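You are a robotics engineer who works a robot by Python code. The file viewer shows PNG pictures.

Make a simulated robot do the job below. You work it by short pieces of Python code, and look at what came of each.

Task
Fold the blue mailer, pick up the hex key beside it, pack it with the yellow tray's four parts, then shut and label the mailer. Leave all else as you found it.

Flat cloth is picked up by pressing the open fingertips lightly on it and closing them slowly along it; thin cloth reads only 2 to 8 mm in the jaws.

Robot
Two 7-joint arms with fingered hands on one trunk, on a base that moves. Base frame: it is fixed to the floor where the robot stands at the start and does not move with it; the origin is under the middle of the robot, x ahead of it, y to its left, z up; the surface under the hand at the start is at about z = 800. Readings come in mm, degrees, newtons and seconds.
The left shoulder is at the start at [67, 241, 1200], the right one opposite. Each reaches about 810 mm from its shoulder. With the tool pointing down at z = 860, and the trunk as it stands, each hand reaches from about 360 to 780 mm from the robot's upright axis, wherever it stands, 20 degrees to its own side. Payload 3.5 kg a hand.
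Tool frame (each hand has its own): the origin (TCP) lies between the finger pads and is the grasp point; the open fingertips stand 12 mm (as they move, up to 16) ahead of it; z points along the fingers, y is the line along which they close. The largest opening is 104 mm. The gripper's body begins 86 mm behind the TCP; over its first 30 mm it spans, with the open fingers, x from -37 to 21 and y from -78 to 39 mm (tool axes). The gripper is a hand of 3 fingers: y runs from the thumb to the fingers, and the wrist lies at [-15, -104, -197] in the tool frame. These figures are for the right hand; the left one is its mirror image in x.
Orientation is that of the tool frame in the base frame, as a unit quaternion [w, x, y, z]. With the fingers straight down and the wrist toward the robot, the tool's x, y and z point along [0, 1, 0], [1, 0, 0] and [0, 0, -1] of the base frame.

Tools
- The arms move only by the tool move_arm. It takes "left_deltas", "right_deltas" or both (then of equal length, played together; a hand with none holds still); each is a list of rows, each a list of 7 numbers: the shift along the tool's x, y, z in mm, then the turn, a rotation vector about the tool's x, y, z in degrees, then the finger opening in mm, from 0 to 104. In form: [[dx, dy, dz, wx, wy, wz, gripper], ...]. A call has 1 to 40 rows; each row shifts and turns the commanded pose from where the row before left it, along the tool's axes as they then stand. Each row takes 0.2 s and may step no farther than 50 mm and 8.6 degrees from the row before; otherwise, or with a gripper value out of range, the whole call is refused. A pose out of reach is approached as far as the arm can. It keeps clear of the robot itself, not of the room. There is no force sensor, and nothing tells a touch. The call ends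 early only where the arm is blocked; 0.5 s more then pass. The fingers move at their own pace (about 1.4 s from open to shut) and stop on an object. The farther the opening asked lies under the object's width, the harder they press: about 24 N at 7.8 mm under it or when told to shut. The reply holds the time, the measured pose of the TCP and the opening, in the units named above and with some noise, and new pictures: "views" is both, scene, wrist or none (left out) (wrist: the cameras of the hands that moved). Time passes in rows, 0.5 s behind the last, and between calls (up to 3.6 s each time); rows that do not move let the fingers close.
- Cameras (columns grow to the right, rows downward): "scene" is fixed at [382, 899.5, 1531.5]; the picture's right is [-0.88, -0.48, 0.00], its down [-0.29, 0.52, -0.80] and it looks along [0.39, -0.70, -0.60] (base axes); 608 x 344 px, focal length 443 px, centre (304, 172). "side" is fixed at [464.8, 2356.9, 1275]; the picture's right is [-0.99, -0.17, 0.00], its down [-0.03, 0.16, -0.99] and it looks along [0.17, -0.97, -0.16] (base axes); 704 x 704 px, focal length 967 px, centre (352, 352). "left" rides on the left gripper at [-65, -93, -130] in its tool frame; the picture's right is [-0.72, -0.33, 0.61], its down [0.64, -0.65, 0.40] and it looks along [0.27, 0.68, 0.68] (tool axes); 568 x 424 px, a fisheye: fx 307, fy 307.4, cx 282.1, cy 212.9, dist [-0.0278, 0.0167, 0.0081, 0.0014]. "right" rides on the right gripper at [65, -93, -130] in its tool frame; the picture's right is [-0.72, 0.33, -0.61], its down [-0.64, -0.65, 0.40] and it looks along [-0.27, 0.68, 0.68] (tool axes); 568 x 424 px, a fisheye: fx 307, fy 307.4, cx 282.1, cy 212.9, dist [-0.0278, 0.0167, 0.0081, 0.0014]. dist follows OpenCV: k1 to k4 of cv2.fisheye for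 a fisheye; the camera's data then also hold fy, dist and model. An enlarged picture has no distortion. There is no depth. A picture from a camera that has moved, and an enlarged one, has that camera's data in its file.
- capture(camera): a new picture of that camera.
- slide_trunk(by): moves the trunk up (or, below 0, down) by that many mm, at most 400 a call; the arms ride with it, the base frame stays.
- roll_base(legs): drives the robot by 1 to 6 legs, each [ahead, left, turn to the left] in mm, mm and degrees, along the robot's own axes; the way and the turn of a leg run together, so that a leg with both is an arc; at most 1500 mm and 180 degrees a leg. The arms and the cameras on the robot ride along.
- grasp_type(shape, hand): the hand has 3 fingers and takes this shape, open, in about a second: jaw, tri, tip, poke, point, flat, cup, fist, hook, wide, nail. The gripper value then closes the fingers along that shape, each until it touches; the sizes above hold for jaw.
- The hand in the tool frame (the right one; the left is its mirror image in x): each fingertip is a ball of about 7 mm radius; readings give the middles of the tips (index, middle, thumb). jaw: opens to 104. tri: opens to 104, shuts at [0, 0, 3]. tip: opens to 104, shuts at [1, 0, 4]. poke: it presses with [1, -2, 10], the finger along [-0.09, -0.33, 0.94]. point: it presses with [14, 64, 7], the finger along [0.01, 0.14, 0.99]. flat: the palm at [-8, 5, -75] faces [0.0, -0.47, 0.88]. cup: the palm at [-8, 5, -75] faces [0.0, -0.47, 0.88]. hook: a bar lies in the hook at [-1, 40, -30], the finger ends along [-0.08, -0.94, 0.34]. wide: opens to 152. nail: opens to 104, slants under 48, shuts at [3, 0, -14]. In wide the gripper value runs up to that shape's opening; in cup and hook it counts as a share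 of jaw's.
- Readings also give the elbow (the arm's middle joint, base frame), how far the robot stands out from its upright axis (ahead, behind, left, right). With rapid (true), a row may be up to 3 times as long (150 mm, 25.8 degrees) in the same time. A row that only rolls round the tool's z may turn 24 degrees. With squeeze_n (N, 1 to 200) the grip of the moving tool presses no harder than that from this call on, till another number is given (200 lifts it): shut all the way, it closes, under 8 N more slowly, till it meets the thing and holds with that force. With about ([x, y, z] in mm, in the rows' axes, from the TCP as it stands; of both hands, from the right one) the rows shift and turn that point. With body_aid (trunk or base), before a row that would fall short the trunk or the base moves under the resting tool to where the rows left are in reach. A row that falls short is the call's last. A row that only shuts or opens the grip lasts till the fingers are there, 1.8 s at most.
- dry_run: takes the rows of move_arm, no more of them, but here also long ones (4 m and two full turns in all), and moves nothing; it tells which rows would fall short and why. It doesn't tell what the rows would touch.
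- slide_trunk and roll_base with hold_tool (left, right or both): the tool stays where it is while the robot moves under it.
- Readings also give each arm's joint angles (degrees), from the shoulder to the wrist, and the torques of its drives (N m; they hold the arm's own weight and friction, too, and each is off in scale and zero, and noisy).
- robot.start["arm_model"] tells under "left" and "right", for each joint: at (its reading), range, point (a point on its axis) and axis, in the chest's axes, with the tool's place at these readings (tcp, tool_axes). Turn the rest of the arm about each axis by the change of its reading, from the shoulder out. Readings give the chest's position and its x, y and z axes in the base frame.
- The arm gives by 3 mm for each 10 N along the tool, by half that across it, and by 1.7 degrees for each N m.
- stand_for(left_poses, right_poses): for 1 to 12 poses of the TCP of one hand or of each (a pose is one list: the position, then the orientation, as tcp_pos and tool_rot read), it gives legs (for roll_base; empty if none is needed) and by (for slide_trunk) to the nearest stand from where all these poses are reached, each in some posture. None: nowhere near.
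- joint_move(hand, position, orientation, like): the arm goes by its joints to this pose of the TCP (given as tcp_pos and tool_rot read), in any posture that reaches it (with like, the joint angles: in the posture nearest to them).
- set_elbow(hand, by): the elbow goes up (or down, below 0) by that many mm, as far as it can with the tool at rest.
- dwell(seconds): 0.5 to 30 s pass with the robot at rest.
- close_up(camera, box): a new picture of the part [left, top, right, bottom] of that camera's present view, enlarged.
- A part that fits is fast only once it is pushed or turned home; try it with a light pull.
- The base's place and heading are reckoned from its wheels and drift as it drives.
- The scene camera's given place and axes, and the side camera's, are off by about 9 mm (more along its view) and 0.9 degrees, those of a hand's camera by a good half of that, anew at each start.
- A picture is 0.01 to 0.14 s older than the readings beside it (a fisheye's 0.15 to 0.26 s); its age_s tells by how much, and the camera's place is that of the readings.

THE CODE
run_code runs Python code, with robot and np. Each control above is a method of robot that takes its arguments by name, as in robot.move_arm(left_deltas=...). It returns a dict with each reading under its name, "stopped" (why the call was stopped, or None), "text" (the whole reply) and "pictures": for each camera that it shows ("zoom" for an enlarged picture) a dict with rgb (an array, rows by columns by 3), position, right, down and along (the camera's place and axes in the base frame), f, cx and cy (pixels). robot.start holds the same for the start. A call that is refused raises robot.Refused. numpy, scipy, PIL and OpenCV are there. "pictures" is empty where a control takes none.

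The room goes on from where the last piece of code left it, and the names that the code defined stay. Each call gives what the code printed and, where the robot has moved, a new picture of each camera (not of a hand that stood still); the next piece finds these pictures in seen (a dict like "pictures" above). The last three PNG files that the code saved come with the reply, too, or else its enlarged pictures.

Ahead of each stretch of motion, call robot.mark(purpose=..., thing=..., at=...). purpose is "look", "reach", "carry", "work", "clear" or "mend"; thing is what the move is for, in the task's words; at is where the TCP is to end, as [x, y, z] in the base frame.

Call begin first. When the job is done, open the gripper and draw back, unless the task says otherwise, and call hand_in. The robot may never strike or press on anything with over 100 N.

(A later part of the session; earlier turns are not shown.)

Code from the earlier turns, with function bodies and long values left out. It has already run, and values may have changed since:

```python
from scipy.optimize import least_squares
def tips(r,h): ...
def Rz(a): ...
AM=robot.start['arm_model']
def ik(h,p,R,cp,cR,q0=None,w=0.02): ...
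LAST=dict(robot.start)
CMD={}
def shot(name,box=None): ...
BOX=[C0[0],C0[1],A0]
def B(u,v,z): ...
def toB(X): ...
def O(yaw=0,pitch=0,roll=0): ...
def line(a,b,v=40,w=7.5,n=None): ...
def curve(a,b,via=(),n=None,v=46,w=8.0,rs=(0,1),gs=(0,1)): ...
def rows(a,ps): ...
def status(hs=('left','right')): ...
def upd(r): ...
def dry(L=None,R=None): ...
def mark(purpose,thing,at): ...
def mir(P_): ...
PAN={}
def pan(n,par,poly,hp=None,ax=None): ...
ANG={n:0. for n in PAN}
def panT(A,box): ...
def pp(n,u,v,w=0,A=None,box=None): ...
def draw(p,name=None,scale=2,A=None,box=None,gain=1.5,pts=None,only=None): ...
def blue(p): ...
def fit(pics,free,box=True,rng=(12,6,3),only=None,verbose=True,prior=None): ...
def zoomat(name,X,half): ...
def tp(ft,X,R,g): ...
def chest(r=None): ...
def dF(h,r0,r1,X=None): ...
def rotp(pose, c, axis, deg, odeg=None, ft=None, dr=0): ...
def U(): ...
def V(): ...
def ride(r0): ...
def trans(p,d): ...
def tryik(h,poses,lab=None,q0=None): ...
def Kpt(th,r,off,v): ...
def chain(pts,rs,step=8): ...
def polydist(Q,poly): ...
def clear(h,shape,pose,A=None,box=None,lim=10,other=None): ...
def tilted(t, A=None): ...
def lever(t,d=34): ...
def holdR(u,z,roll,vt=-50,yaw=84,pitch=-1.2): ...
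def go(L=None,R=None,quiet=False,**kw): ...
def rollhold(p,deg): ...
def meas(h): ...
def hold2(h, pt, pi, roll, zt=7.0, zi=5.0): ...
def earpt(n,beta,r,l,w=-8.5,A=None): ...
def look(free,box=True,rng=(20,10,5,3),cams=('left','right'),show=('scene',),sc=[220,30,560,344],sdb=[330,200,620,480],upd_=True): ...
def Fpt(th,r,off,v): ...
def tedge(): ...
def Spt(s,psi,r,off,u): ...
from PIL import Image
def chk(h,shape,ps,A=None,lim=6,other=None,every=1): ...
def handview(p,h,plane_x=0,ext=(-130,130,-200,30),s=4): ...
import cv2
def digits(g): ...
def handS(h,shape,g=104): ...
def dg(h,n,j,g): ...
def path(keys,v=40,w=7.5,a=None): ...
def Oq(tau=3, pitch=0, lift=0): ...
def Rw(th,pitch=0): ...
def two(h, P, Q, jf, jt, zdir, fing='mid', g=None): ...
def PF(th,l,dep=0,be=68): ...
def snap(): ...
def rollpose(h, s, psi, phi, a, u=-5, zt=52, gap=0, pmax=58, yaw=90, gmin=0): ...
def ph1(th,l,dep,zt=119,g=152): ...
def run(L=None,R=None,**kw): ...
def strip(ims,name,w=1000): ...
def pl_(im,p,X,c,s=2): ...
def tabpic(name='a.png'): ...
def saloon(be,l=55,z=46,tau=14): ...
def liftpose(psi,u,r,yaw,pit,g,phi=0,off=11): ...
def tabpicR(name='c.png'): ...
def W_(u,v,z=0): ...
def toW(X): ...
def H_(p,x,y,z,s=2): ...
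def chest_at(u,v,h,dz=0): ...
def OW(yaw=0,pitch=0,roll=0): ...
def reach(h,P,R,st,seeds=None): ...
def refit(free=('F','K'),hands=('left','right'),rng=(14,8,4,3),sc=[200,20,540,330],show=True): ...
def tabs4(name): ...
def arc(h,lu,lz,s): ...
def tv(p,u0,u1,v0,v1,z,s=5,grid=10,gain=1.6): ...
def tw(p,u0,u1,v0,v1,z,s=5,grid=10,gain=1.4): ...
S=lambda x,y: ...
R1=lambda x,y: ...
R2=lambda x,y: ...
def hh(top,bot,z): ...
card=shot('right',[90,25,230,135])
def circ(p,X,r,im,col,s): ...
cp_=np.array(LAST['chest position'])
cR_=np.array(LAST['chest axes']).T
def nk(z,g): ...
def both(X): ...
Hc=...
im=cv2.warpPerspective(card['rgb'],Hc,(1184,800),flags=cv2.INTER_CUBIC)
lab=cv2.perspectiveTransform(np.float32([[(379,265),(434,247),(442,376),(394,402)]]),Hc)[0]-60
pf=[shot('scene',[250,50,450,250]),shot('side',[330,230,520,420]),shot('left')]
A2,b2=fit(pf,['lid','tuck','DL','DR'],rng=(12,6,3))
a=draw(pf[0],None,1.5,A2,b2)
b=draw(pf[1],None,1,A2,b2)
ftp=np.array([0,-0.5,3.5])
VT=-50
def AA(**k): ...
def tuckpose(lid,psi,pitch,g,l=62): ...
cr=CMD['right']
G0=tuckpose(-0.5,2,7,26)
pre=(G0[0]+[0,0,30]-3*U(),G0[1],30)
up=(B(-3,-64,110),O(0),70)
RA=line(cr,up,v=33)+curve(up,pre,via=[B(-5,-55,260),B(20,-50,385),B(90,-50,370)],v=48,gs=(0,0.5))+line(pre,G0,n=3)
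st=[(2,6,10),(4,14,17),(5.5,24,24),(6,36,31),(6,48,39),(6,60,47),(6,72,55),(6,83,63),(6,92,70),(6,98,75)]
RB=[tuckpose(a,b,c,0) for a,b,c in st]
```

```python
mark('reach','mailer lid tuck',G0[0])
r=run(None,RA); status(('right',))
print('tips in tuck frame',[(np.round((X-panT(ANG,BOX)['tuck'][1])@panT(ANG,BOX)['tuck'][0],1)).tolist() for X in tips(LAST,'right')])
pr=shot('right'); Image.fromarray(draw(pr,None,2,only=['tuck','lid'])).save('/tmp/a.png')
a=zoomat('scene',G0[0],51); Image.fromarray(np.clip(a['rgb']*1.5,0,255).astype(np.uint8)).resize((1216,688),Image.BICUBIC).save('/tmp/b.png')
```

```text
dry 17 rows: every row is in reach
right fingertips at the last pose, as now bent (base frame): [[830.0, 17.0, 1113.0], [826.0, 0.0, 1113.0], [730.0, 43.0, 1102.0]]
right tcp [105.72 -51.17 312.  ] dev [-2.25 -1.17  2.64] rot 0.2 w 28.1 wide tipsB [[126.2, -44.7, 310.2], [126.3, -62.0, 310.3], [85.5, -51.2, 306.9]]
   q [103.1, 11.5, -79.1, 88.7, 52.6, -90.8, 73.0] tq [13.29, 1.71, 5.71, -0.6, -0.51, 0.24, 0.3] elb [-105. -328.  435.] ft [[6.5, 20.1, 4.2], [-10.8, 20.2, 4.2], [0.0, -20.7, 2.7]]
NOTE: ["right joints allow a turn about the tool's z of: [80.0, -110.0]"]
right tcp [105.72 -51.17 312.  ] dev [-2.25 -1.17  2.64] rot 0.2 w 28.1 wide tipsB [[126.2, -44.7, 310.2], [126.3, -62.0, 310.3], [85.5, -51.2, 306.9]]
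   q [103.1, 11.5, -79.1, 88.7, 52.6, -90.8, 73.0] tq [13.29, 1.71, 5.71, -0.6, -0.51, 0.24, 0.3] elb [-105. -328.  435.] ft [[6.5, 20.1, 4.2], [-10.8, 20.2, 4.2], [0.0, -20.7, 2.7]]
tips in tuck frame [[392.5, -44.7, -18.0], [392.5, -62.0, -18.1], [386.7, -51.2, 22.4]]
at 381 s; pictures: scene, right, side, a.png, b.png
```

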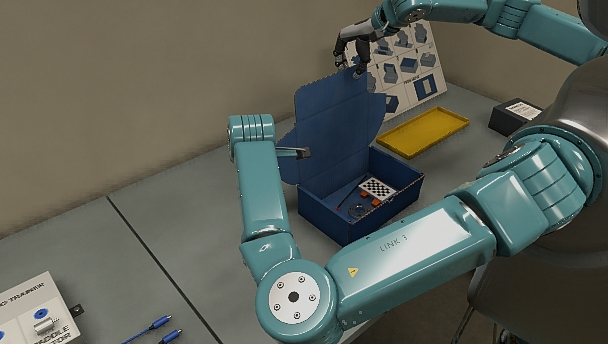

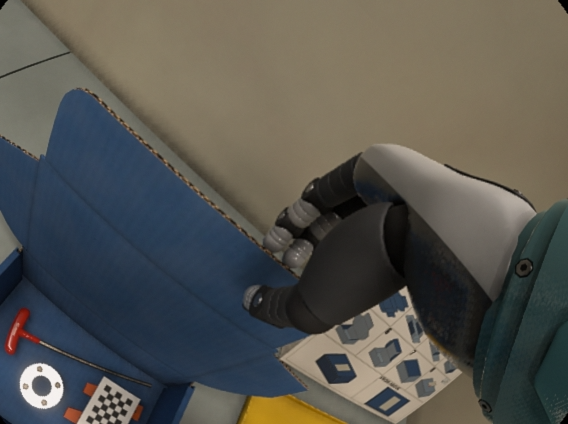

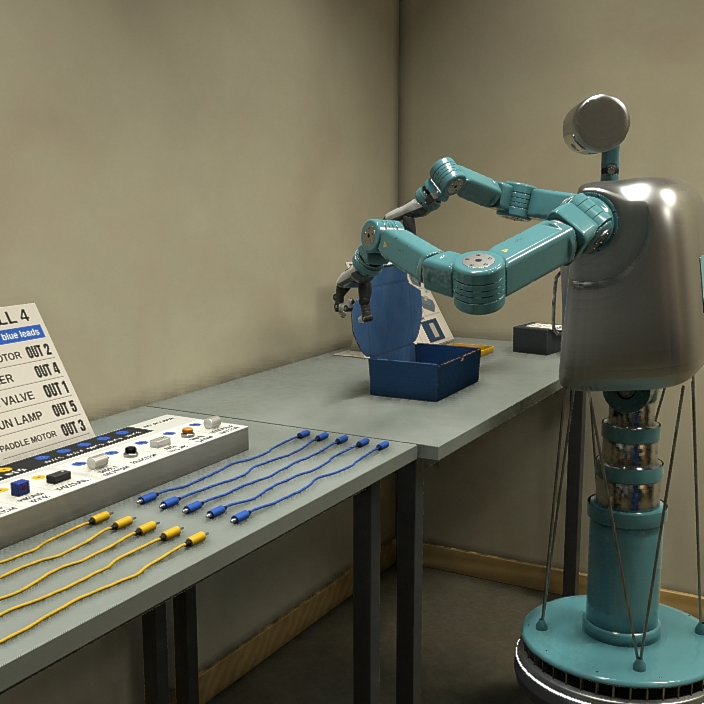

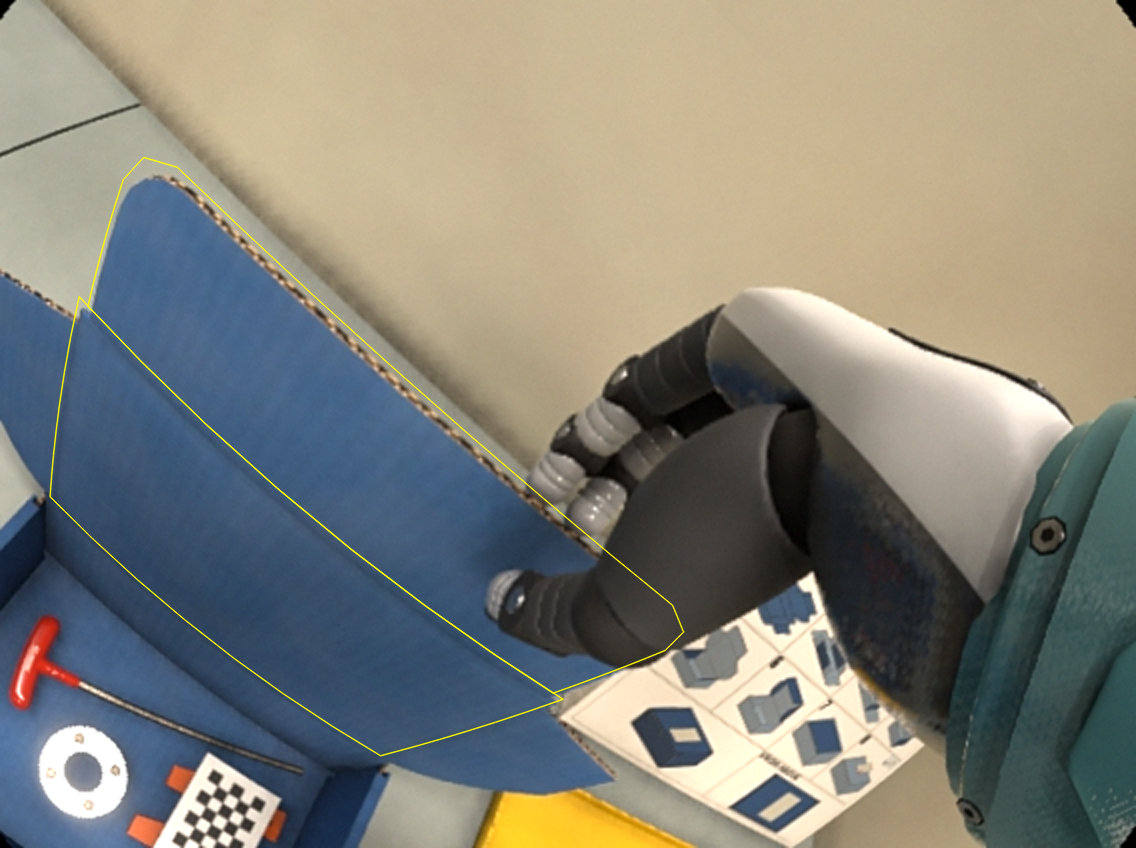

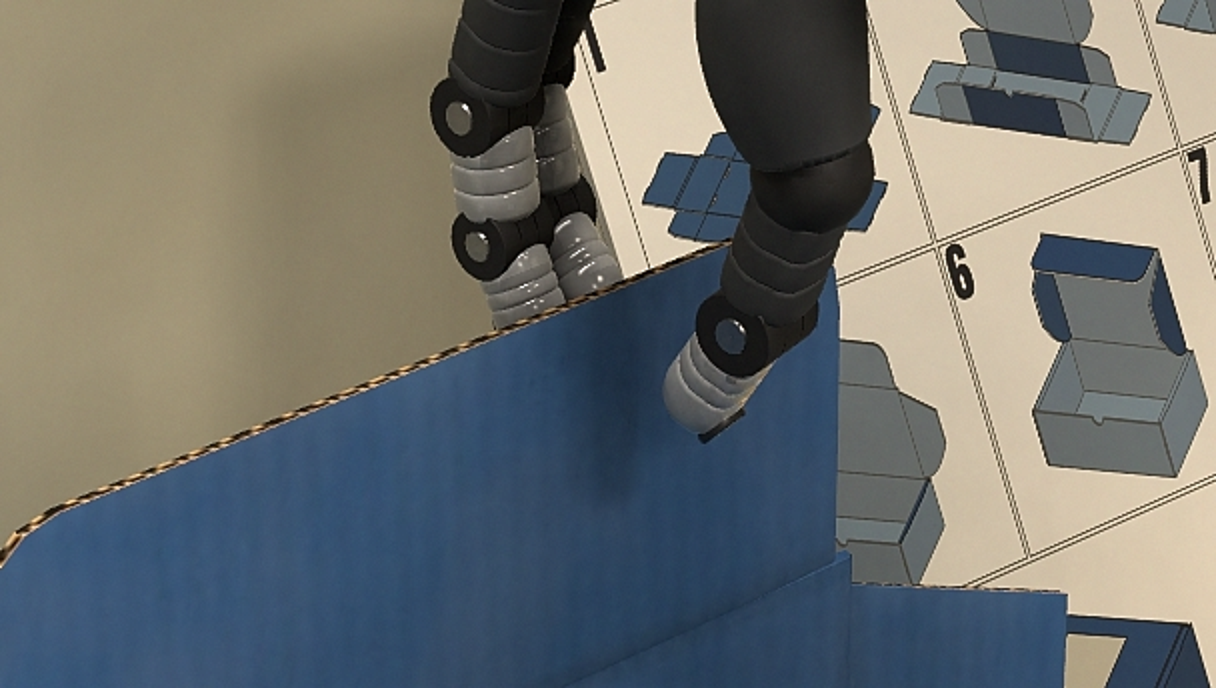

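```python
G1=tuckpose(-0.5,2,7,18,l=55); mark('reach','mailer lid tuck',G1[0])
r=go(None,[G1]+[(G1[0],G1[1],0)]*3,squeeze_n=20,quiet=True); print(LAST['t'],LAST['right_width'],LAST['right_fingertips'])
Tt=panT(ANG,BOX)['tuck']; tt=(tips(LAST,'right')-Tt[1])@Tt[0]; print(tt.round(1)); lg=(tt[:2,0].mean()+tt[2,0])/2-325; print('l',lg)
st=[(2,6,10),(4,14,17),(5.5,24,24.5),(6,36,32.5),(6,48,41),(6,60,49.5),(6,71,58),(6,81,66),(6,90,74),(6,97,80)]
RB=[tuckpose(a,b,c,0,l=lg) for a,b,c in st]; RB=[(p[0]+[0,0,-2.5],p[1],0) for p in RB]
mark('work','mailer lid tuck',RB[-1][0])
r=run(None,RB); status(('right',))
pf=[shot('scene',[250,50,450,250]),shot('side',[330,230,520,420])]
ANG.update(lid=6,tuck=97); A2,b2=fit(pf,['lid','tuck'],rng=(16,8,4))
Image.fromarray(draw(pf[0],None,1.5,A2,b2)).save('/tmp/a.png'); Image.fromarray(draw(pf[1],None,1,A2,b2)).save('/tmp/b.png')
```

```text
NOTE: ["right joints allow a turn about the tool's z of: [80.0, -110.0]"]
383.1 0.1 [[7.0, 4.4, 3.4], [-10.4, 4.9, 3.5], [1.7, -7.5, 1.3]]
[[382.6 -44.6  -2.4]
 [382.6 -62.   -2.9]
 [382.5 -49.9   9.7]]
l 57.51780901695025
dry 10 rows: every row is in reach
right fingertips at the last pose, as now bent (base frame): [[708.0, 57.0, 1040.0], [703.0, 40.0, 1041.0], [702.0, 53.0, 1029.0]]
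right tcp [ 22.95 -51.69 241.2 ] dev [-2.71 -1.69  5.95] rot 0.7 w 0.1 wide tipsB [[27.0, -42.9, 244.8], [28.3, -61.0, 246.3], [25.2, -49.5, 232.8]]
   q [75.2, 9.8, -115.9, 107.9, -53.9, -114.6, 100.1] tq [7.65, -0.03, 3.31, 0.23, 0.52, 0.12, 0.06] elb [-129. -320.  273.] ft [[8.8, 4.1, 3.4], [-9.3, 6.0, 4.4], [2.1, -7.9, 3.6]]
NOTE: ["right joints allow a turn about the tool's z of: [90.0, -160.0]"]
right tcp [ 22.95 -51.69 241.2 ] dev [-2.71 -1.69  5.95] rot 0.7 w 0.1 wide tipsB [[27.0, -42.9, 244.8], [28.3, -61.0, 246.3], [25.2, -49.5, 232.8]]
   q [75.2, 9.8, -115.9, 107.9, -53.9, -114.6, 100.1] tq [7.65, -0.03, 3.31, 0.23, 0.52, 0.12, 0.06] elb [-129. -320.  273.] ft [[8.8, 4.1, 3.4], [-9.3, 6.0, 4.4], [2.1, -7.9, 3.6]]
fit n 1050 med res 1.02 box [696.32 110.4  -17.46] d [2.39 2.53] 0.26 {'lid': np.float64(7.9), 'tuck': np.float64(94.2)}
at 386 s; pictures: scene, right, side, a.png, b.png
```

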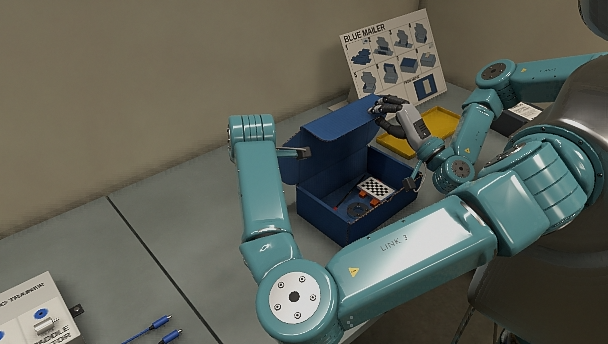

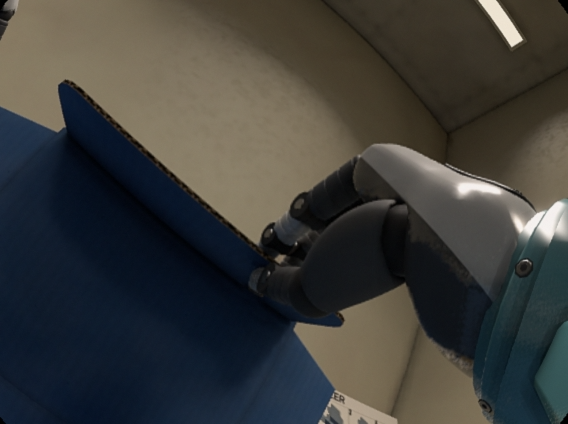

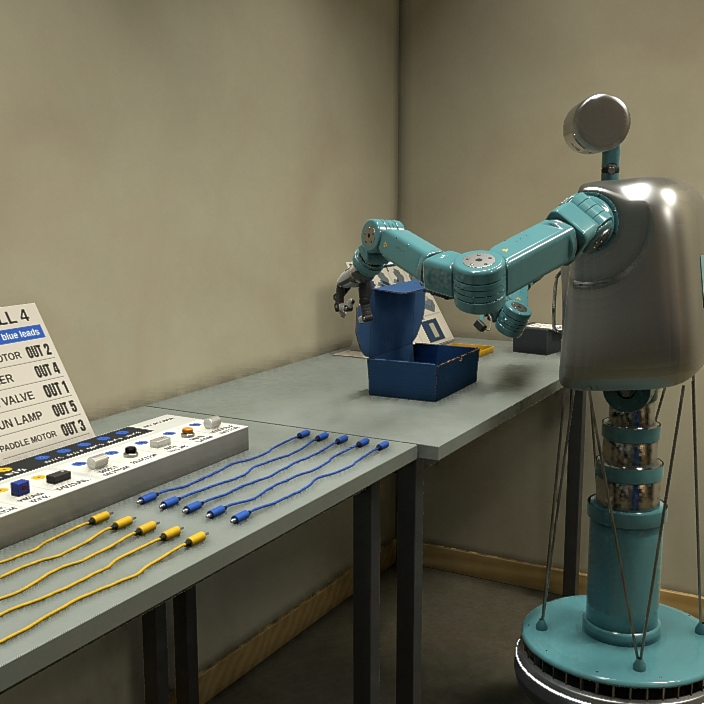

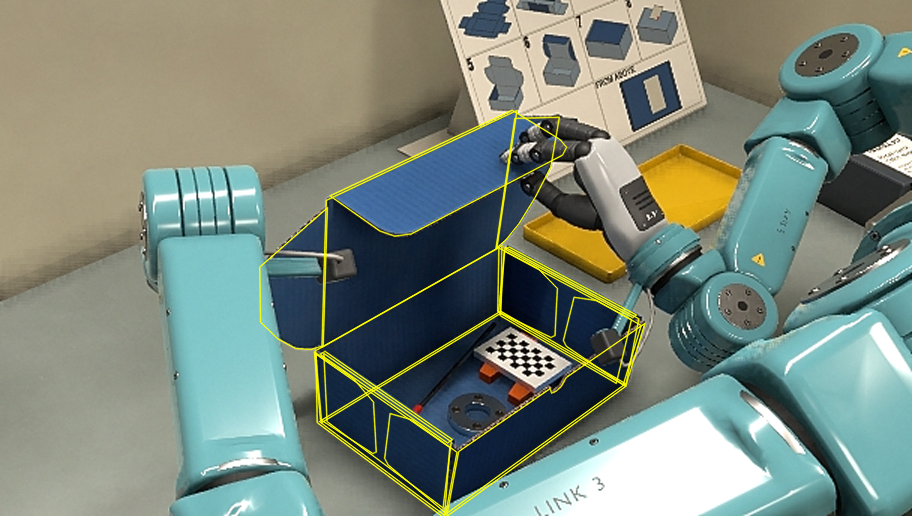

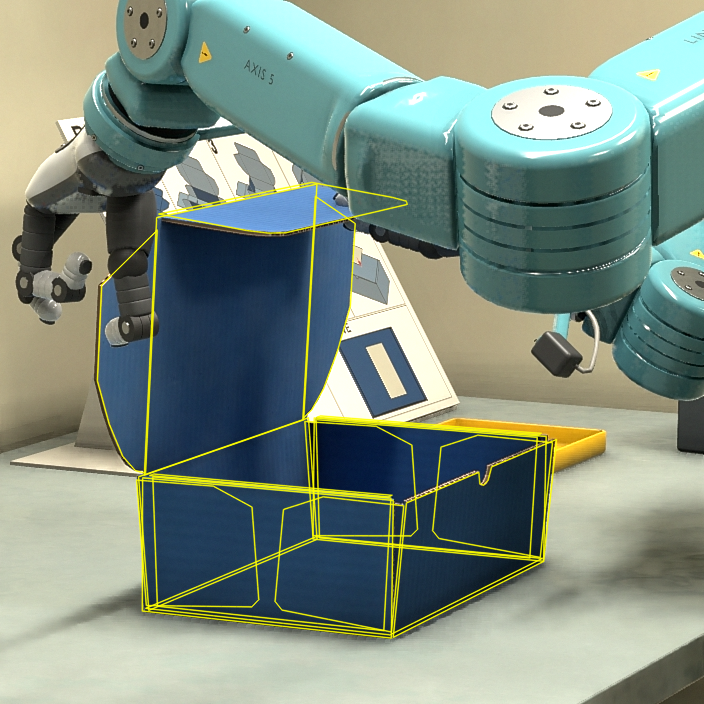

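```python
BOX[0]+=3.3*np.cos(np.radians(BOX[2]))-0.5*np.sin(np.radians(BOX[2])); BOX[1]+=3.3*np.sin(np.radians(BOX[2]))+0.5*np.cos(np.radians(BOX[2])); BOX[2]+=0.3
SG={'left':1,'right':-1}; FL={'left':'DL','right':'DR'}
def AS(phi,th,psi=48): return AA(lid=th+5,DL=phi,DR=phi,tuck=psi)
def OH(h,beta,pitch,spin): s=SG[h]; return O(-s*beta,pitch)@Rz(s*spin)
def thb(g,z): return np.array([0,-(8+g*0.49),z])
def edgepose(h,phi,th,gap=0,g=90,beta=25,pitch=48,spin=10,hc=112,zc=-19):
    s=SG[h]; A=AS(phi,th); R=OH(h,beta,pitch,spin)
    E=pp(FL[h],165+hc,s*193,-1.0,A); e=panT(A,BOX)[FL[h]][0][:,0]; n=np.cross(e,R[:,2]); n/=np.linalg.norm(n); n*=np.sign(n@V()*s)
    return tp(thb(g,zc),E+n*(9+gap),R,g)
def facepose(h,phi,th,ht,x,g,beta=25,pitch=48,spin=10):
    s=SG[h]; A=AS(phi,th); return tp(thb(g,2.5),pp(FL[h],165+ht,s*(119+x),-9.3,A),OH(h,beta,pitch,spin),g)
def inpanel(n,X,A): R,t=panT(A,BOX)[n]; return (X-t)@R
def rep(h,p,A,lim=8):
    f=[inpanel('lid',p[0]+p[1]@dg(h,k,3,p[2]),A)-[165,0,0] for k in ('idx','mid')]; t=inpanel(FL[h],p[0]+p[1]@thb(p[2],2.5),A)-[165,SG[h]*119,0]
    print(h[0],toB(p[0]).round(),'g%.0f'%p[2],'idx',f[0].round(),'mid',f[1].round(),'thb',t.round(),clear(h,'jaw',p,A,lim=lim))
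for phi,th in [(0,-3),(12,-2),(25,1),(38,3),(50,5),(62,7)]: rep('left',edgepose('left',phi,th),AS(phi,th))
for phi,th,ht,x,g,pi,sp in [(75,10,98,58,90,48,10),(85,12,98,56,85,48,10),(93,15,100,54,72,48,10),(93,25,105,53,66,50,10),(93,38,110,52,60,53,10),(93,50,115,50,55,56,10)]: rep('left',facepose('left',phi,th,ht,x,g,pitch=pi,spin=sp),AS(phi,th))
print(OH('left',25,48,10).T@Rz(BOX[2]))
```

```text
l [139. 173. 222.] g90 idx [175. 144. -67.] mid [178. 158. -77.] thb [ 98.  75. -20.] {'thb:DL': -2.0}
l [122. 171. 222.] g90 idx [174. 143. -53.] mid [177. 156. -63.] thb [ 98.  72. -20.] {'thb:DL': -2.1}
l [100. 166. 222.] g90 idx [171. 138. -40.] mid [173. 151. -50.] thb [ 97.  68. -18.] {'thb:DL': -2.0}
l [ 82. 157. 220.] g90 idx [168. 129. -28.] mid [170. 143. -38.] thb [ 97.  64. -16.] {'thb:DL': -1.9}
l [ 67. 147. 217.] g90 idx [166. 118. -19.] mid [167. 132. -29.] thb [ 96.  62. -13.] {'thb:DL': -1.8}
l [ 55. 134. 214.] g90 idx [163. 106. -12.] mid [165. 119. -22.] thb [ 96.  60. -10.] {'idx:lid': 4.1, 'idx:tuck': 4.3, 'thb:DL': -1.7}
l [ 45. 121. 212.] g90 idx [162.  93. -10.] mid [163. 106. -20.] thb [98. 58. -9.] {'palm:tuck': 4.6, 'idx:lid': 1.7, 'idx:tuck': -1.7, 'thb:DL': -0.1}
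l [ 39. 112. 207.] g85 idx [157.  85.  -8.] mid [157.  99. -18.] thb [98. 56. -9.] {'palm:tuck': -3.9, 'mid:lid': 7.7, 'mid:tuck': 7.7, 'idx:lid': -1.4, 'idx:tuck': -6.8, 'thb:DL': -0.1}
l [ 31. 107. 201.] g72 idx [148.  83.  -2.] mid [148.  97. -12.] thb [100.  54.  -9.] {'palm:tuck': -8.7, 'mid:lid': 2.1, 'mid:tuck': 1.9, 'idx:lid': -7.2, 'idx:tuck': -8.5, 'thb:DL': -0.1}
l [ 14. 109. 189.] g66 idx [142.  86.  -5.] mid [141. 100. -15.] thb [105.  53.  -9.] {'palm:tuck': -7.2, 'mid:lid': 5.0, 'mid:tuck': 5.0, 'idx:lid': -6.8, 'idx:tuck': -5.9, 'thb:DL': -0.1}
l [ -5. 111. 170.] g60 idx [135.  90.  -8.] mid [131. 104. -16.] thb [110.  52.  -9.] {'palm:tuck': 2.6, 'mid:lid': 8.0, 'idx:lid': -2.4, 'idx:tuck': -2.7, 'thb:DL': -0.2}
l [-19. 113. 150.] g55 idx [130.  93.  -9.] mid [124. 107. -17.] thb [115.  50.  -9.] {'idx:lid': 0.5, 'idx:tuck': 3.7, 'thb:DL': -0.2}
[[ 0.52  0.84  0.13]
 [ 0.52 -0.44  0.73]
 [ 0.67 -0.31 -0.67]]
at 386 s; pictures: none, as the robot has not moved
```

```python
def mind(h,p,A,parts,pans):
    T=panT(A,BOX); S=handS(h,'jaw',p[2]); out=99
    for k in parts:
        X=S[k][:,:3]@p[1].T+p[0]; r=S[k][:,3]
        for n in pans:
            R,t=T[n]; Q=(X-t)@R; out=min(out,(np.hypot(polydist(Q,PAN[n]['poly']),np.maximum(np.abs(Q[:,2])-1.5,0))-r).min())
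    return out
print(list(handS('left','jaw',50).keys()))
prev=np.array([25,48,10,90,96,60.]); PL=[]
for phi,th,gapf in [(72,9,14),(83,12,8),(93,15,2),(93,23,0),(93,32,0),(93,41,0),(93,50,0)]:
    A=AS(phi,th)
    def f(x):
        p=facepose('left',phi,th,x[4],x[5],x[3],beta=x[0],pitch=x[1],spin=x[2])
        fi=inpanel('lid',p[0]+p[1]@dg('left','idx',3,p[2]),A)-[165,0,0]
        tz=toB(p[0]+p[1]@thb(p[2],2.5))[2]
        return np.r_[(fi[2]+8.5+gapf)*1.0,(fi[1]-101)*0.3,max(0,fi[0]-142)*0.5,max(0,10-mind('left',p,A,['palm'],['tuck','lid']))*1.0,max(0,3-mind('left',p,A,['idx','mid'],['tuck']))*0.7,max(0,120-tz)*0.5,(x-prev)*[0.1,0.1,0.08,0.05,0.15,0.3],(x[1]-48)*0.05,(x[5]-53)*0.2]
    s=least_squares(f,prev+0.01,diff_step=1e-3); prev=s.x; PL.append((phi,th,s.x.copy())); print(phi,th,s.x.round(1),round(s.cost,1)); x=s.x
    rep('left',facepose('left',phi,th,x[4],x[5],x[3],beta=x[0],pitch=x[1],spin=x[2]),A)
```

```text
['palm', 'wrist', 'cam', 'mid', 'idx', 'thb']
72 9 [30.7 38.6 -1.2 86.6 91.5 57.6] 2.1
l [ 56. 127. 200.] g87 idx [142. 102. -22.] mid [141. 116. -32.] thb [92. 58. -9.] {'idx:lid': 5.1, 'idx:tuck': 5.0, 'thb:DL': -0.1}
83 12 [35.1 41.2 -7.9 78.3 96.7 56.4] 1.4
l [ 46. 121. 200.] g78 idx [143. 101. -17.] mid [139. 115. -26.] thb [97. 56. -9.] {'idx:lid': 2.3, 'idx:tuck': 2.0, 'thb:DL': -0.1}
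93 15 [ 46.9  36.1 -27.9  58.7  96.9  55. ] 4.1
l [ 40. 119. 185.] g59 idx [119. 105. -11.] mid [113. 120. -17.] thb [97. 55. -9.] {'idx:lid': -2.5, 'idx:tuck': 1.8, 'idx:DL': 1.6, 'thb:DL': -0.2}
93 23 [ 49.5  37.2 -25.4  55.3  96.6  54.5] 0.3
l [ 27. 117. 173.] g55 idx [112. 101.  -9.] mid [104. 115. -15.] thb [97. 54. -9.] {'mid:lid': 6.1, 'mid:DL': 7.7, 'idx:lid': -1.5, 'idx:tuck': 3.0, 'idx:DL': 1.4, 'thb:DL': -0.2}
93 32 [ 50.1  39.1 -24.2  53.7  96.6  54.1] 0.2
l [ 17. 117. 159.] g54 idx [104. 101.  -9.] mid [ 95. 115. -14.] thb [97. 54. -9.] {'mid:lid': 5.3, 'mid:DL': 7.0, 'idx:lid': 0.0, 'idx:DL': 6.0, 'thb:DL': -0.2}
93 41 [ 50.5  40.6 -23.5  53.   96.6  53.8] 0.1
l [  9. 117. 144.] g53 idx [ 96. 101.  -9.] mid [ 87. 115. -13.] thb [97. 54. -9.] {'mid:lid': 4.1, 'mid:DL': 5.9, 'idx:lid': 0.0, 'thb:DL': -0.2}
93 50 [ 51.2  41.6 -22.4  50.4 112.1  50.4] 4.0
l [ -7. 117. 140.] g50 idx [104. 101.  -9.] mid [ 94. 114. -11.] thb [112.  50.  -9.] {'mid:lid': 2.9, 'mid:DL': 4.8, 'idx:lid': 0.0, 'thb:DL': -0.2}
at 386 s; pictures: none, as the robot has not moved
```

```python
prev=np.array([32,45,3,88,102,60.]); PL=[]
for phi,th,gapf in [(72,9,22),(83,12,17),(93,15,11),(93,23,6),(93,32,2),(93,41,0),(93,50,0)]:
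    A=AS(phi,th); A1_=AS(phi,th,42); A2_=AS(phi,th-4,54)
    def f(x):
        p=facepose('left',phi,th,x[4],x[5],x[3],beta=x[0],pitch=x[1],spin=x[2])
        fi=inpanel('lid',p[0]+p[1]@dg('left','idx',3,p[2]),A)-[165,0,0]
        return np.r_[(fi[2]+8.5+gapf)*1.0,(fi[1]-103)*0.35,max(0,fi[0]-140)*0.5,max(0,12-min(mind('left',p,a,['palm'],['tuck','lid']) for a in (A1_,A)))*1.0,max(0,8-mind('left',p,A,['idx','mid'],['tuck']))*0.8,(x-prev)*[0.1,0.1,0.08,0.05,0.15,0.3],(x[1]-45)*0.04,(x[5]-54)*0.3,(x[4]-104)*0.5]
    s=least_squares(f,prev+0.01,diff_step=1e-3); prev=s.x; PL.append((phi,th,s.x.copy())); print(phi,th,s.x.round(1),round(s.cost,1)); x=s.x
    rep('left',facepose('left',phi,th,x[4],x[5],x[3],beta=x[0],pitch=x[1],spin=x[2]),A)
def flapseq(h):
    E=[edgepose(h,phi,th,gap=gp,beta=b,pitch=pi,spin=sp,hc=117) for phi,th,gp,b,pi,sp in [(0,-4,2,22,48,8),(10,-3,0,22,48,8),(20,-1,0,22,48,8),(30,1,0,22,48,8),(40,3,0,24,47,6),(50,5,0,27,46,3),(61,7,0,31,44,-2)]]
    F=[facepose(h,phi,th,x[4],x[5],x[3],beta=x[0],pitch=x[1],spin=x[2]) for phi,th,x in PL]
    return E,F
for h in ('left','right'):
    E,F=flapseq(h)
    for p in [E[0],E[-1],F[2],F[-1]]:
        q,e=ik(h,p[0],p[1],cp_,cR_,LAST[h+'_joint angles']); print(h,q.round(),round(e,1),'wrist',toB(p[0]+p[1]@np.array([15*SG[h],-104,-197])).round())
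```

```text
72 9 [ 34.1  30.4  -7.7  85.4 103.5  56.8] 2.6
l [ 60. 128. 206.] g85 idx [140. 104. -30.] mid [138. 118. -39.] thb [104.  57.  -9.] {'thb:DL': -0.1}
83 12 [ 37.6  35.1 -14.7  79.1 104.   55.4] 0.6
l [ 50. 123. 203.] g79 idx [140. 103. -26.] mid [136. 118. -33.] thb [104.  55.  -9.] {'thb:DL': -0.1}
93 15 [ 40.6  40.7 -20.1  72.4 104.7  54.7] 1.0
l [ 40. 118. 200.] g72 idx [140. 102. -20.] mid [134. 117. -27.] thb [105.  55.  -9.] {'idx:lid': 6.8, 'idx:tuck': 7.1, 'thb:DL': -0.1}
93 23 [ 49.8  44.9 -25.7  62.9 104.1  54.5] 0.9
l [ 25. 119. 186.] g63 idx [129. 104. -15.] mid [120. 118. -21.] thb [104.  54.  -9.] {'idx:lid': 4.7, 'idx:tuck': 7.4, 'idx:DL': 6.9, 'thb:DL': -0.1}
93 32 [ 50.6  44.7 -24.   56.2 104.   54.3] 0.1
l [ 12. 118. 168.] g56 idx [118. 103. -11.] mid [108. 116. -16.] thb [104.  54.  -9.] {'mid:lid': 7.5, 'idx:lid': 2.0, 'idx:DL': 7.4, 'thb:DL': -0.2}
93 41 [ 50.9  44.6 -23.4  52.9 104.   54.2] 0.0
l [  3. 118. 151.] g53 idx [107. 103.  -9.] mid [ 98. 116. -13.] thb [104.  54.  -9.] {'mid:lid': 4.2, 'mid:DL': 5.7, 'idx:lid': 0.0, 'thb:DL': -0.2}
93 50 [ 50.9  44.7 -23.4  53.  104.   54.1] 0.0
l [ -3. 118. 133.] g53 idx [ 98. 103.  -8.] mid [ 87. 116. -11.] thb [104.  54.  -9.] {'mid:lid': 2.6, 'mid:DL': 4.1, 'idx:lid': -0.0, 'thb:DL': -0.2}
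left [ 31.  45. -21. 107.  48. -24.  -2.] 0.0 wrist [-43. 286. 284.]
left [ 16.  42. -12. 125.  40. -35.   9.] 0.0 wrist [-116.  257.  285.]
left [ 14.  36. -11. 129.  34. -44.  22.] 0.0 wrist [-130.  236.  282.]
left [  0.  44. -13. 123.  55. -20.   2.] 0.0 wrist [-157.  264.  202.]
right [ 102.   46. -120.  109.  -31.  -40.  119.] 0.0 wrist [ -43. -286.  284.]
right [ 101.   48. -119.  126.  -23.  -49.  114.] 0.0 wrist [-116. -257.  285.]
right [  95.   46. -113.  128.  -14.  -54.  117.] 0.0 wrist [-130. -236.  282.]
right [  89.   47. -126.  124.  -43.  -51.  137.] 0.0 wrist [-157. -264.  202.]
at 386 s; pictures: none, as the robot has not moved
```

```python
PL[0]=(72,9,np.array([34,38,-8,86,103.5,57])); PL[1]=(83,12,np.array([38,39,-15,80,104,55.5])); PL[2]=(93,15,np.array([43,41.5,-21,72,104.5,54.7]))
def flapseq(h):
    E=[edgepose(h,phi,th,gap=gp,beta=b,pitch=pi,spin=sp,hc=117) for phi,th,gp,b,pi,sp in [(0,-4,2,22,48,8),(10,-3,0,22,48,8),(20,-1,0,22,47,8),(30,1,0,22,46,8),(40,3,0,24,44,5),(50,5,0,27,42,1),(61,7,0,30,40,-3)]]
    F=[facepose(h,phi,th,x[4],x[5],x[3],beta=x[0],pitch=x[1],spin=x[2]) for phi,th,x in PL]
    return E,F
E,F=flapseq('left')
for p,(phi,th,x) in zip(F[:3],PL): rep('left',p,AS(phi,th))
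pre={h:edgepose(h,0,-3,gap=14,beta=22,pitch=48,spin=8,hc=117) for h in SG}
back=[tuckpose(a,b,c,0,l=lg) for a,b,c in [(6,86,72),(5,75,64),(4,65,56),(3,56,49)]]
o=back[-1]; rel=[(o[0],o[1],22),(o[0]-o[1][:,2]*28+[0,0,3],o[1],30)]
RR=back+rel+curve(rel[-1],pre['right'],via=[B(0,-150,320),B(40,-260,270)],v=46,gs=(0,0.6))
A0_=AS(0,-2,48); chk('right','jaw',RR[5:],A=A0_,lim=10)
cl=(CMD['left'][0],CMD['left'][1],104)
LL=curve(cl,pre['left'],via=[B(85,260,215)],w=6); chk('left','jaw',LL,A=AS(0,3,94),lim=10); chk('left','jaw',LL,A=A0_,lim=10)
print(len(LL),len(RR)); r=dry([cl]*(len(RR)-len(LL))+LL,RR)
```

```text
l [ 57. 130. 211.] g86 idx [152. 108. -27.] mid [149. 123. -35.] thb [104.  57.  -9.] {'thb:DL': -0.1}
l [ 49. 124. 206.] g80 idx [146. 105. -24.] mid [141. 120. -32.] thb [104.  56.  -9.] {'thb:DL': -0.1}
l [ 40. 117. 200.] g72 idx [140. 101. -19.] mid [134. 116. -26.] thb [104.  55.  -9.] {'idx:lid': 6.1, 'idx:tuck': 6.3, 'thb:DL': -0.1}
8 13
dry 13 rows: every row is in reach
left fingertips at the last pose, as now bent (base frame): [[897.0, 233.0, 1059.0], [868.0, 275.0, 1056.0], [869.0, 267.0, 1010.0]]
right fingertips at the last pose, as now bent (base frame): [[783.0, -108.0, 1028.0], [786.0, -127.0, 1030.0], [775.0, -117.0, 1020.0]]
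at 386 s; pictures: scene, side
```

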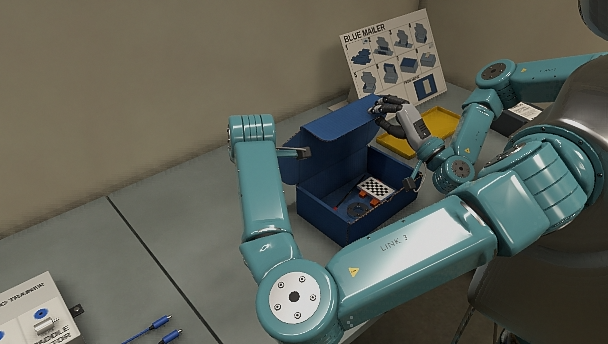

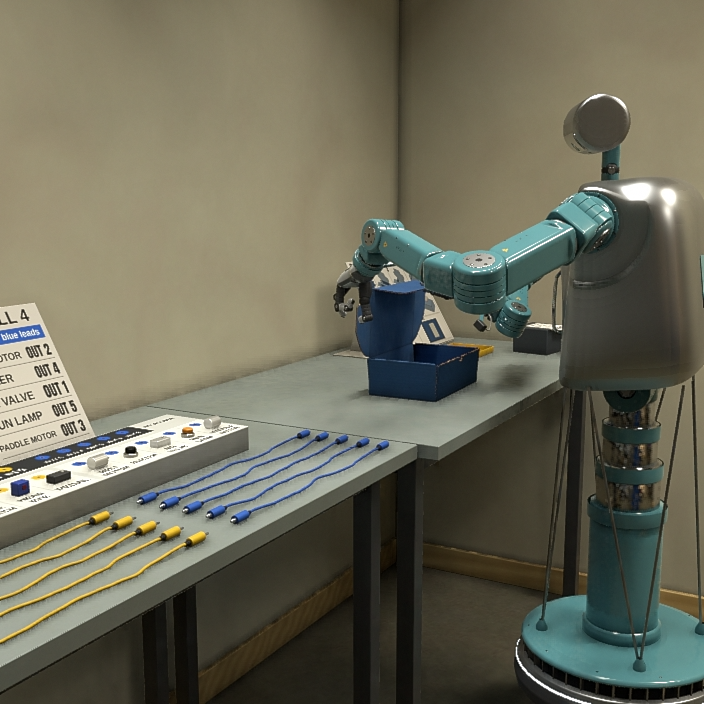

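```python
_dig0=digits
def digits(g):
    D=_dig0(g); k=min(g,104)/104.
    if g<=104: D['thb']=np.array([(0,-31,-90),(0,-45,-50),(0,-32,-13),(0,-8,3)],float)*(1-k)+np.array([(0,-31,-90),(0,-56,-54),(0,-61,-19),(0,-59,2)],float)*k
    return D
GG=66
def edgepose(h,phi,th,gap=0,beta=22,pitch=48,spin=0,hc=112):
    s=SG[h]; A=AS(phi,th); R=OH(h,beta,pitch,spin)
    E=pp(FL[h],165+hc,s*193,-1.0,A); e=panT(A,BOX)[FL[h]][0][:,0]; n=np.cross(e,R[:,2]); n/=np.linalg.norm(n); n*=np.sign(n@V()*s)
    return tp(np.array([0,-50,-15.]),E+n*(8.8+gap),R,GG)
def facepose(h,phi,th,ht,x,beta=25,pitch=48,spin=10):
    s=SG[h]; A=AS(phi,th); return tp(np.array([0,-40.4,2.5]),pp(FL[h],165+ht,s*(119+x),-9.3,A),OH(h,beta,pitch,spin),GG)
def rep(h,p,A,lim=8):
    f=[inpanel('lid',p[0]+p[1]@dg(h,k,3,p[2]),A)-[165,0,0] for k in ('idx','mid')]; t=inpanel(FL[h],p[0]+p[1]@dg(h,'thb',3,p[2]),A)-[165,SG[h]*119,0]
    print(h[0],toB(p[0]).round(),'idx',f[0].round(),'mid',f[1].round(),'thb',t.round(),clear(h,'jaw',p,A,lim=lim))
ES=[(0,-4,2,22,47,0),(10,-3,0,22,47,0),(20,-1,0,22,46,0),(30,1,0,22,45,-1),(40,3,0,24,43,-3),(50,5,0,27,41,-6),(61,7,0,31,39,-9)]
for phi,th,gp,b,pi,sp in ES: rep('left',edgepose('left',phi,th,gp,b,pi,sp,113),AS(phi,th))
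prev=np.array([31,39,-9,103,55.]); PL=[]
for phi,th in [(72,9),(83,12),(93,15),(93,23),(93,32),(93,41),(93,49),(93,56)]:
    A=AS(phi,th); A1_=AS(phi,th,42)
    def f(x):
        p=facepose('left',phi,th,x[3],x[4],beta=x[0],pitch=x[1],spin=x[2])
        fi=inpanel('lid',p[0]+p[1]@dg('left','idx',3,p[2]),A)-[165,0,0]
        return np.r_[max(0,fi[2]+15)*1.0,min(0,fi[2]+17)*0.3*(th>30),(fi[1]-(102 if phi>80 else 108))*0.35,max(0,12-min(mind('left',p,a,['palm'],['tuck','lid']) for a in (A1_,A)))*1.0,max(0,8-mind('left',p,A,['idx','mid'],['tuck']))*0.8,(x-prev)*[0.12,0.2,0.1,0.2,0.3],(x[1]-42)*0.05,(x[4]-55)*0.5,(x[3]-(105 if th<45 else 109))*0.5]
    s=least_squares(f,prev+0.01,diff_step=1e-3); prev=s.x; PL.append((phi,th,s.x.copy())); print(phi,th,s.x.round(1),round(s.cost,1)); x=s.x
    rep('left',facepose('left',phi,th,x[3],x[4],beta=x[0],pitch=x[1],spin=x[2]),A)
```

```text
l [143. 186. 223.] idx [170. 170. -68.] mid [171. 185. -75.] thb [109.  77. -23.] {'thb:DL': 1.8}
l [128. 183. 224.] idx [169. 167. -55.] mid [170. 182. -62.] thb [109.  71. -22.] {'thb:DL': -0.2}
l [112. 180. 224.] idx [166. 163. -46.] mid [166. 179. -53.] thb [108.  68. -21.] {'thb:DL': -0.3}
l [ 97. 175. 222.] idx [162. 159. -37.] mid [162. 175. -44.] thb [107.  64. -20.] {'thb:DL': -0.4}
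l [ 84. 168. 218.] idx [157. 151. -30.] mid [156. 167. -37.] thb [106.  61. -17.] {'thb:DL': -0.5}
l [ 72. 158. 214.] idx [151. 142. -24.] mid [150. 157. -32.] thb [105.  58. -14.] {'thb:DL': -0.6}
l [ 61. 145. 209.] idx [146. 128. -19.] mid [143. 143. -26.] thb [104.  55. -10.] {'thb:DL': -0.7}
72 9 [ 42.4  35.8 -16.  105.5  53.7] 4.0
l [ 54. 132. 206.] idx [141. 113. -16.] mid [137. 127. -25.] thb [106.  54.  -9.] {'idx:lid': 4.9, 'idx:tuck': 6.9, 'thb:DL': -0.2}
83 12 [ 47.1  31.4 -22.4 105.6  53.3] 1.7
l [ 48. 123. 199.] idx [131. 104. -18.] mid [125. 118. -25.] thb [106.  53.  -9.] {'idx:lid': 6.6, 'idx:tuck': 7.2, 'thb:DL': -0.2}
93 15 [ 47.4  33.  -28.4 105.3  54.2] 0.5
l [ 42. 118. 194.] idx [126. 102. -19.] mid [120. 117. -25.] thb [105.  54.  -9.] {'idx:lid': 7.2, 'idx:tuck': 7.8, 'thb:DL': -0.2}
93 23 [ 47.5  33.5 -28.2 105.   54.8] 0.1
l [ 30. 117. 182.] idx [116. 102. -20.] mid [109. 117. -25.] thb [105.  55.  -9.] {'thb:DL': -0.2}
93 32 [ 48.4  35.2 -27.9 105.1  55.7] 0.7
l [ 18. 117. 167.] idx [106. 101. -20.] mid [ 98. 116. -24.] thb [105.  56.  -9.] {'thb:DL': -0.2}
93 41 [ 48.8  34.7 -28.6 105.   55.8] 0.4
l [ 10. 117. 149.] idx [ 93. 102. -19.] mid [ 85. 116. -22.] thb [105.  56.  -9.] {'thb:DL': -0.2}
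93 49 [ 48.8  34.7 -28.9 108.5  55.3] 0.4
l [  3. 117. 136.] idx [ 86. 102. -17.] mid [ 77. 116. -19.] thb [109.  55.  -9.] {'thb:DL': -0.2}
93 56 [ 48.8  35.5 -28.6 108.9  55. ] 0.1
l [  0. 118. 122.] idx [ 79. 102. -15.] mid [ 70. 116. -15.] thb [109.  55.  -9.] {'mid:lid': 6.7, 'idx:lid': 6.5, 'thb:SL': 7.1, 'thb:TL': 5.3, 'thb:IL': 6.8, 'thb:DL': -0.2}
at 386 s; pictures: none, as the robot has not moved
```

```python
pre={h:edgepose(h,0,-3,gap=14,beta=22,pitch=47,spin=0,hc=113) for h in SG}
RR=back+rel+curve(rel[-1],pre['right'],via=[B(0,-150,320),B(45,-270,270)],v=46,gs=(0,0.6))
bad=[(i,c) for i,p in enumerate(RR[6:]) for c in [clear('right','jaw',p,A0_,lim=9)] if c]
cl=(CMD['left'][0],CMD['left'][1],104); LL=curve(cl,pre['left'],via=[B(85,270,215)],w=6,gs=(0,0.7))
bad+=[(i,c) for i,p in enumerate(LL) for A in (A0_,AS(0,3,94)) for c in [clear('left','jaw',p,A,lim=9)] if c]; print(bad); assert not bad
mark('reach','mailer dust flaps',pre['left'][0])
upd(robot.grasp_type(shape='jaw',hand='left')); CMD['left']=cl
r=run([cl]*(len(RR)-len(LL))+LL,RR,squeeze_n=200); status()
ANG.update(lid=2,tuck=48)
pf=[shot('scene',[250,50,450,250]),shot('side',[330,230,520,420])]; ph=[shot('left'),shot('right')]
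A2,b2=fit(pf,['lid','tuck','DL','DR'],rng=(16,8,4)); A1,b1=fit(ph,['lid','tuck','DL','DR'],rng=(16,8,4))
Image.fromarray(draw(pf[0],None,1.5,A2,b2)).save('/tmp/a.png'); Image.fromarray(np.vstack([draw(p,None,1.5,A2,b2,only=['lid','tuck','DL','DR','SL','SR','F','K']) for p in ph])).save('/tmp/b.png')
```

```text
[]
dry 14 rows: every row is in reach
left fingertips at the last pose, as now bent (base frame): [[921.0, 221.0, 1064.0], [930.0, 235.0, 1061.0], [863.0, 276.0, 979.0]]
right fingertips at the last pose, as now bent (base frame): [[780.0, -117.0, 1025.0], [783.0, -135.0, 1026.0], [771.0, -124.0, 1018.0]]
left tcp [142.99 196.11 222.6 ] dev [-2.66 -1.29 -0.78] rot 0.4 w 66.0 jaw tipsB [[168.4, 179.1, 249.2], [176.0, 194.7, 249.6], [119.8, 205.5, 191.8]]
   q [29.2, 46.4, -20.5, 107.4, 37.9, -24.0, 14.6] tq [11.58, 6.11, 3.51, 3.94, -0.07, 1.27, 0.12] elb [-299.  403.  213.] ft [[-6.3, 39.9, 3.9], [11.0, 41.0, 4.4], [0.1, -39.6, 2.6]]
right tcp [ 142.74 -199.93  227.4 ] dev [-2.91 -2.53  4.02] rot 0.1 w 63.8 wide tipsB [[168.4, -182.4, 254.1], [173.9, -199.1, 254.4], [118.7, -209.6, 195.0]]
   q [67.8, 51.6, -75.6, 110.5, -12.9, -34.6, 85.4] tq [10.31, 2.8, 6.13, 0.79, -0.48, 0.0, 0.35] elb [-227. -511.  305.] ft [[6.6, 40.2, 4.1], [-10.9, 39.7, 3.0], [0.0, -41.4, 3.1]]
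NOTE: ["left joints allow a turn about the tool's z of: [10.0, -90.0]", "right joints allow a turn about the tool's z of: [140.0, -310.0]"]
left tcp [142.99 196.11 222.6 ] dev [-2.66 -1.29 -0.78] rot 0.4 w 66.0 jaw tipsB [[168.4, 179.1, 249.2], [176.0, 194.7, 249.6], [119.8, 205.5, 191.8]]
   q [29.2, 46.4, -20.5, 107.4, 37.9, -24.0, 14.6] tq [11.58, 6.11, 3.51, 3.94, -0.07, 1.27, 0.12] elb [-299.  403.  213.] ft [[-6.3, 39.9, 3.9], [11.0, 41.0, 4.4], [0.1, -39.6, 2.6]]
right tcp [ 142.74 -199.93  227.4 ] dev [-2.91 -2.53  4.02] rot 0.1 w 63.8 wide tipsB [[168.4, -182.4, 254.1], [173.9, -199.1, 254.4], [118.7, -209.6, 195.0]]
   q [67.8, 51.6, -75.6, 110.5, -12.9, -34.6, 85.4] tq [10.31, 2.8, 6.13, 0.79, -0.48, 0.0, 0.35] elb [-227. -511.  305.] ft [[6.6, 40.2, 4.1], [-10.9, 39.7, 3.0], [0.0, -41.4, 3.1]]
fit n 877 med res 0.97 box [696.5 108.7 -18.1] d [-0.22  0.47] -0.68 {'lid': np.float64(1.2), 'tuck': np.float64(50.2), 'DL': np.float64(1.1), 'DR': np.float64(-1.9)}
fit n 129 med res 0.41 box [699.03 107.33 -18.  ] d [ 2.61 -0.08] -0.58 {'lid': np.float64(1.7), 'tuck': np.float64(50.2), 'DL': np.float64(2.3), 'DR': np.float64(0.9)}
at 391 s; pictures: scene, right, left, side, a.png, b.png
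```

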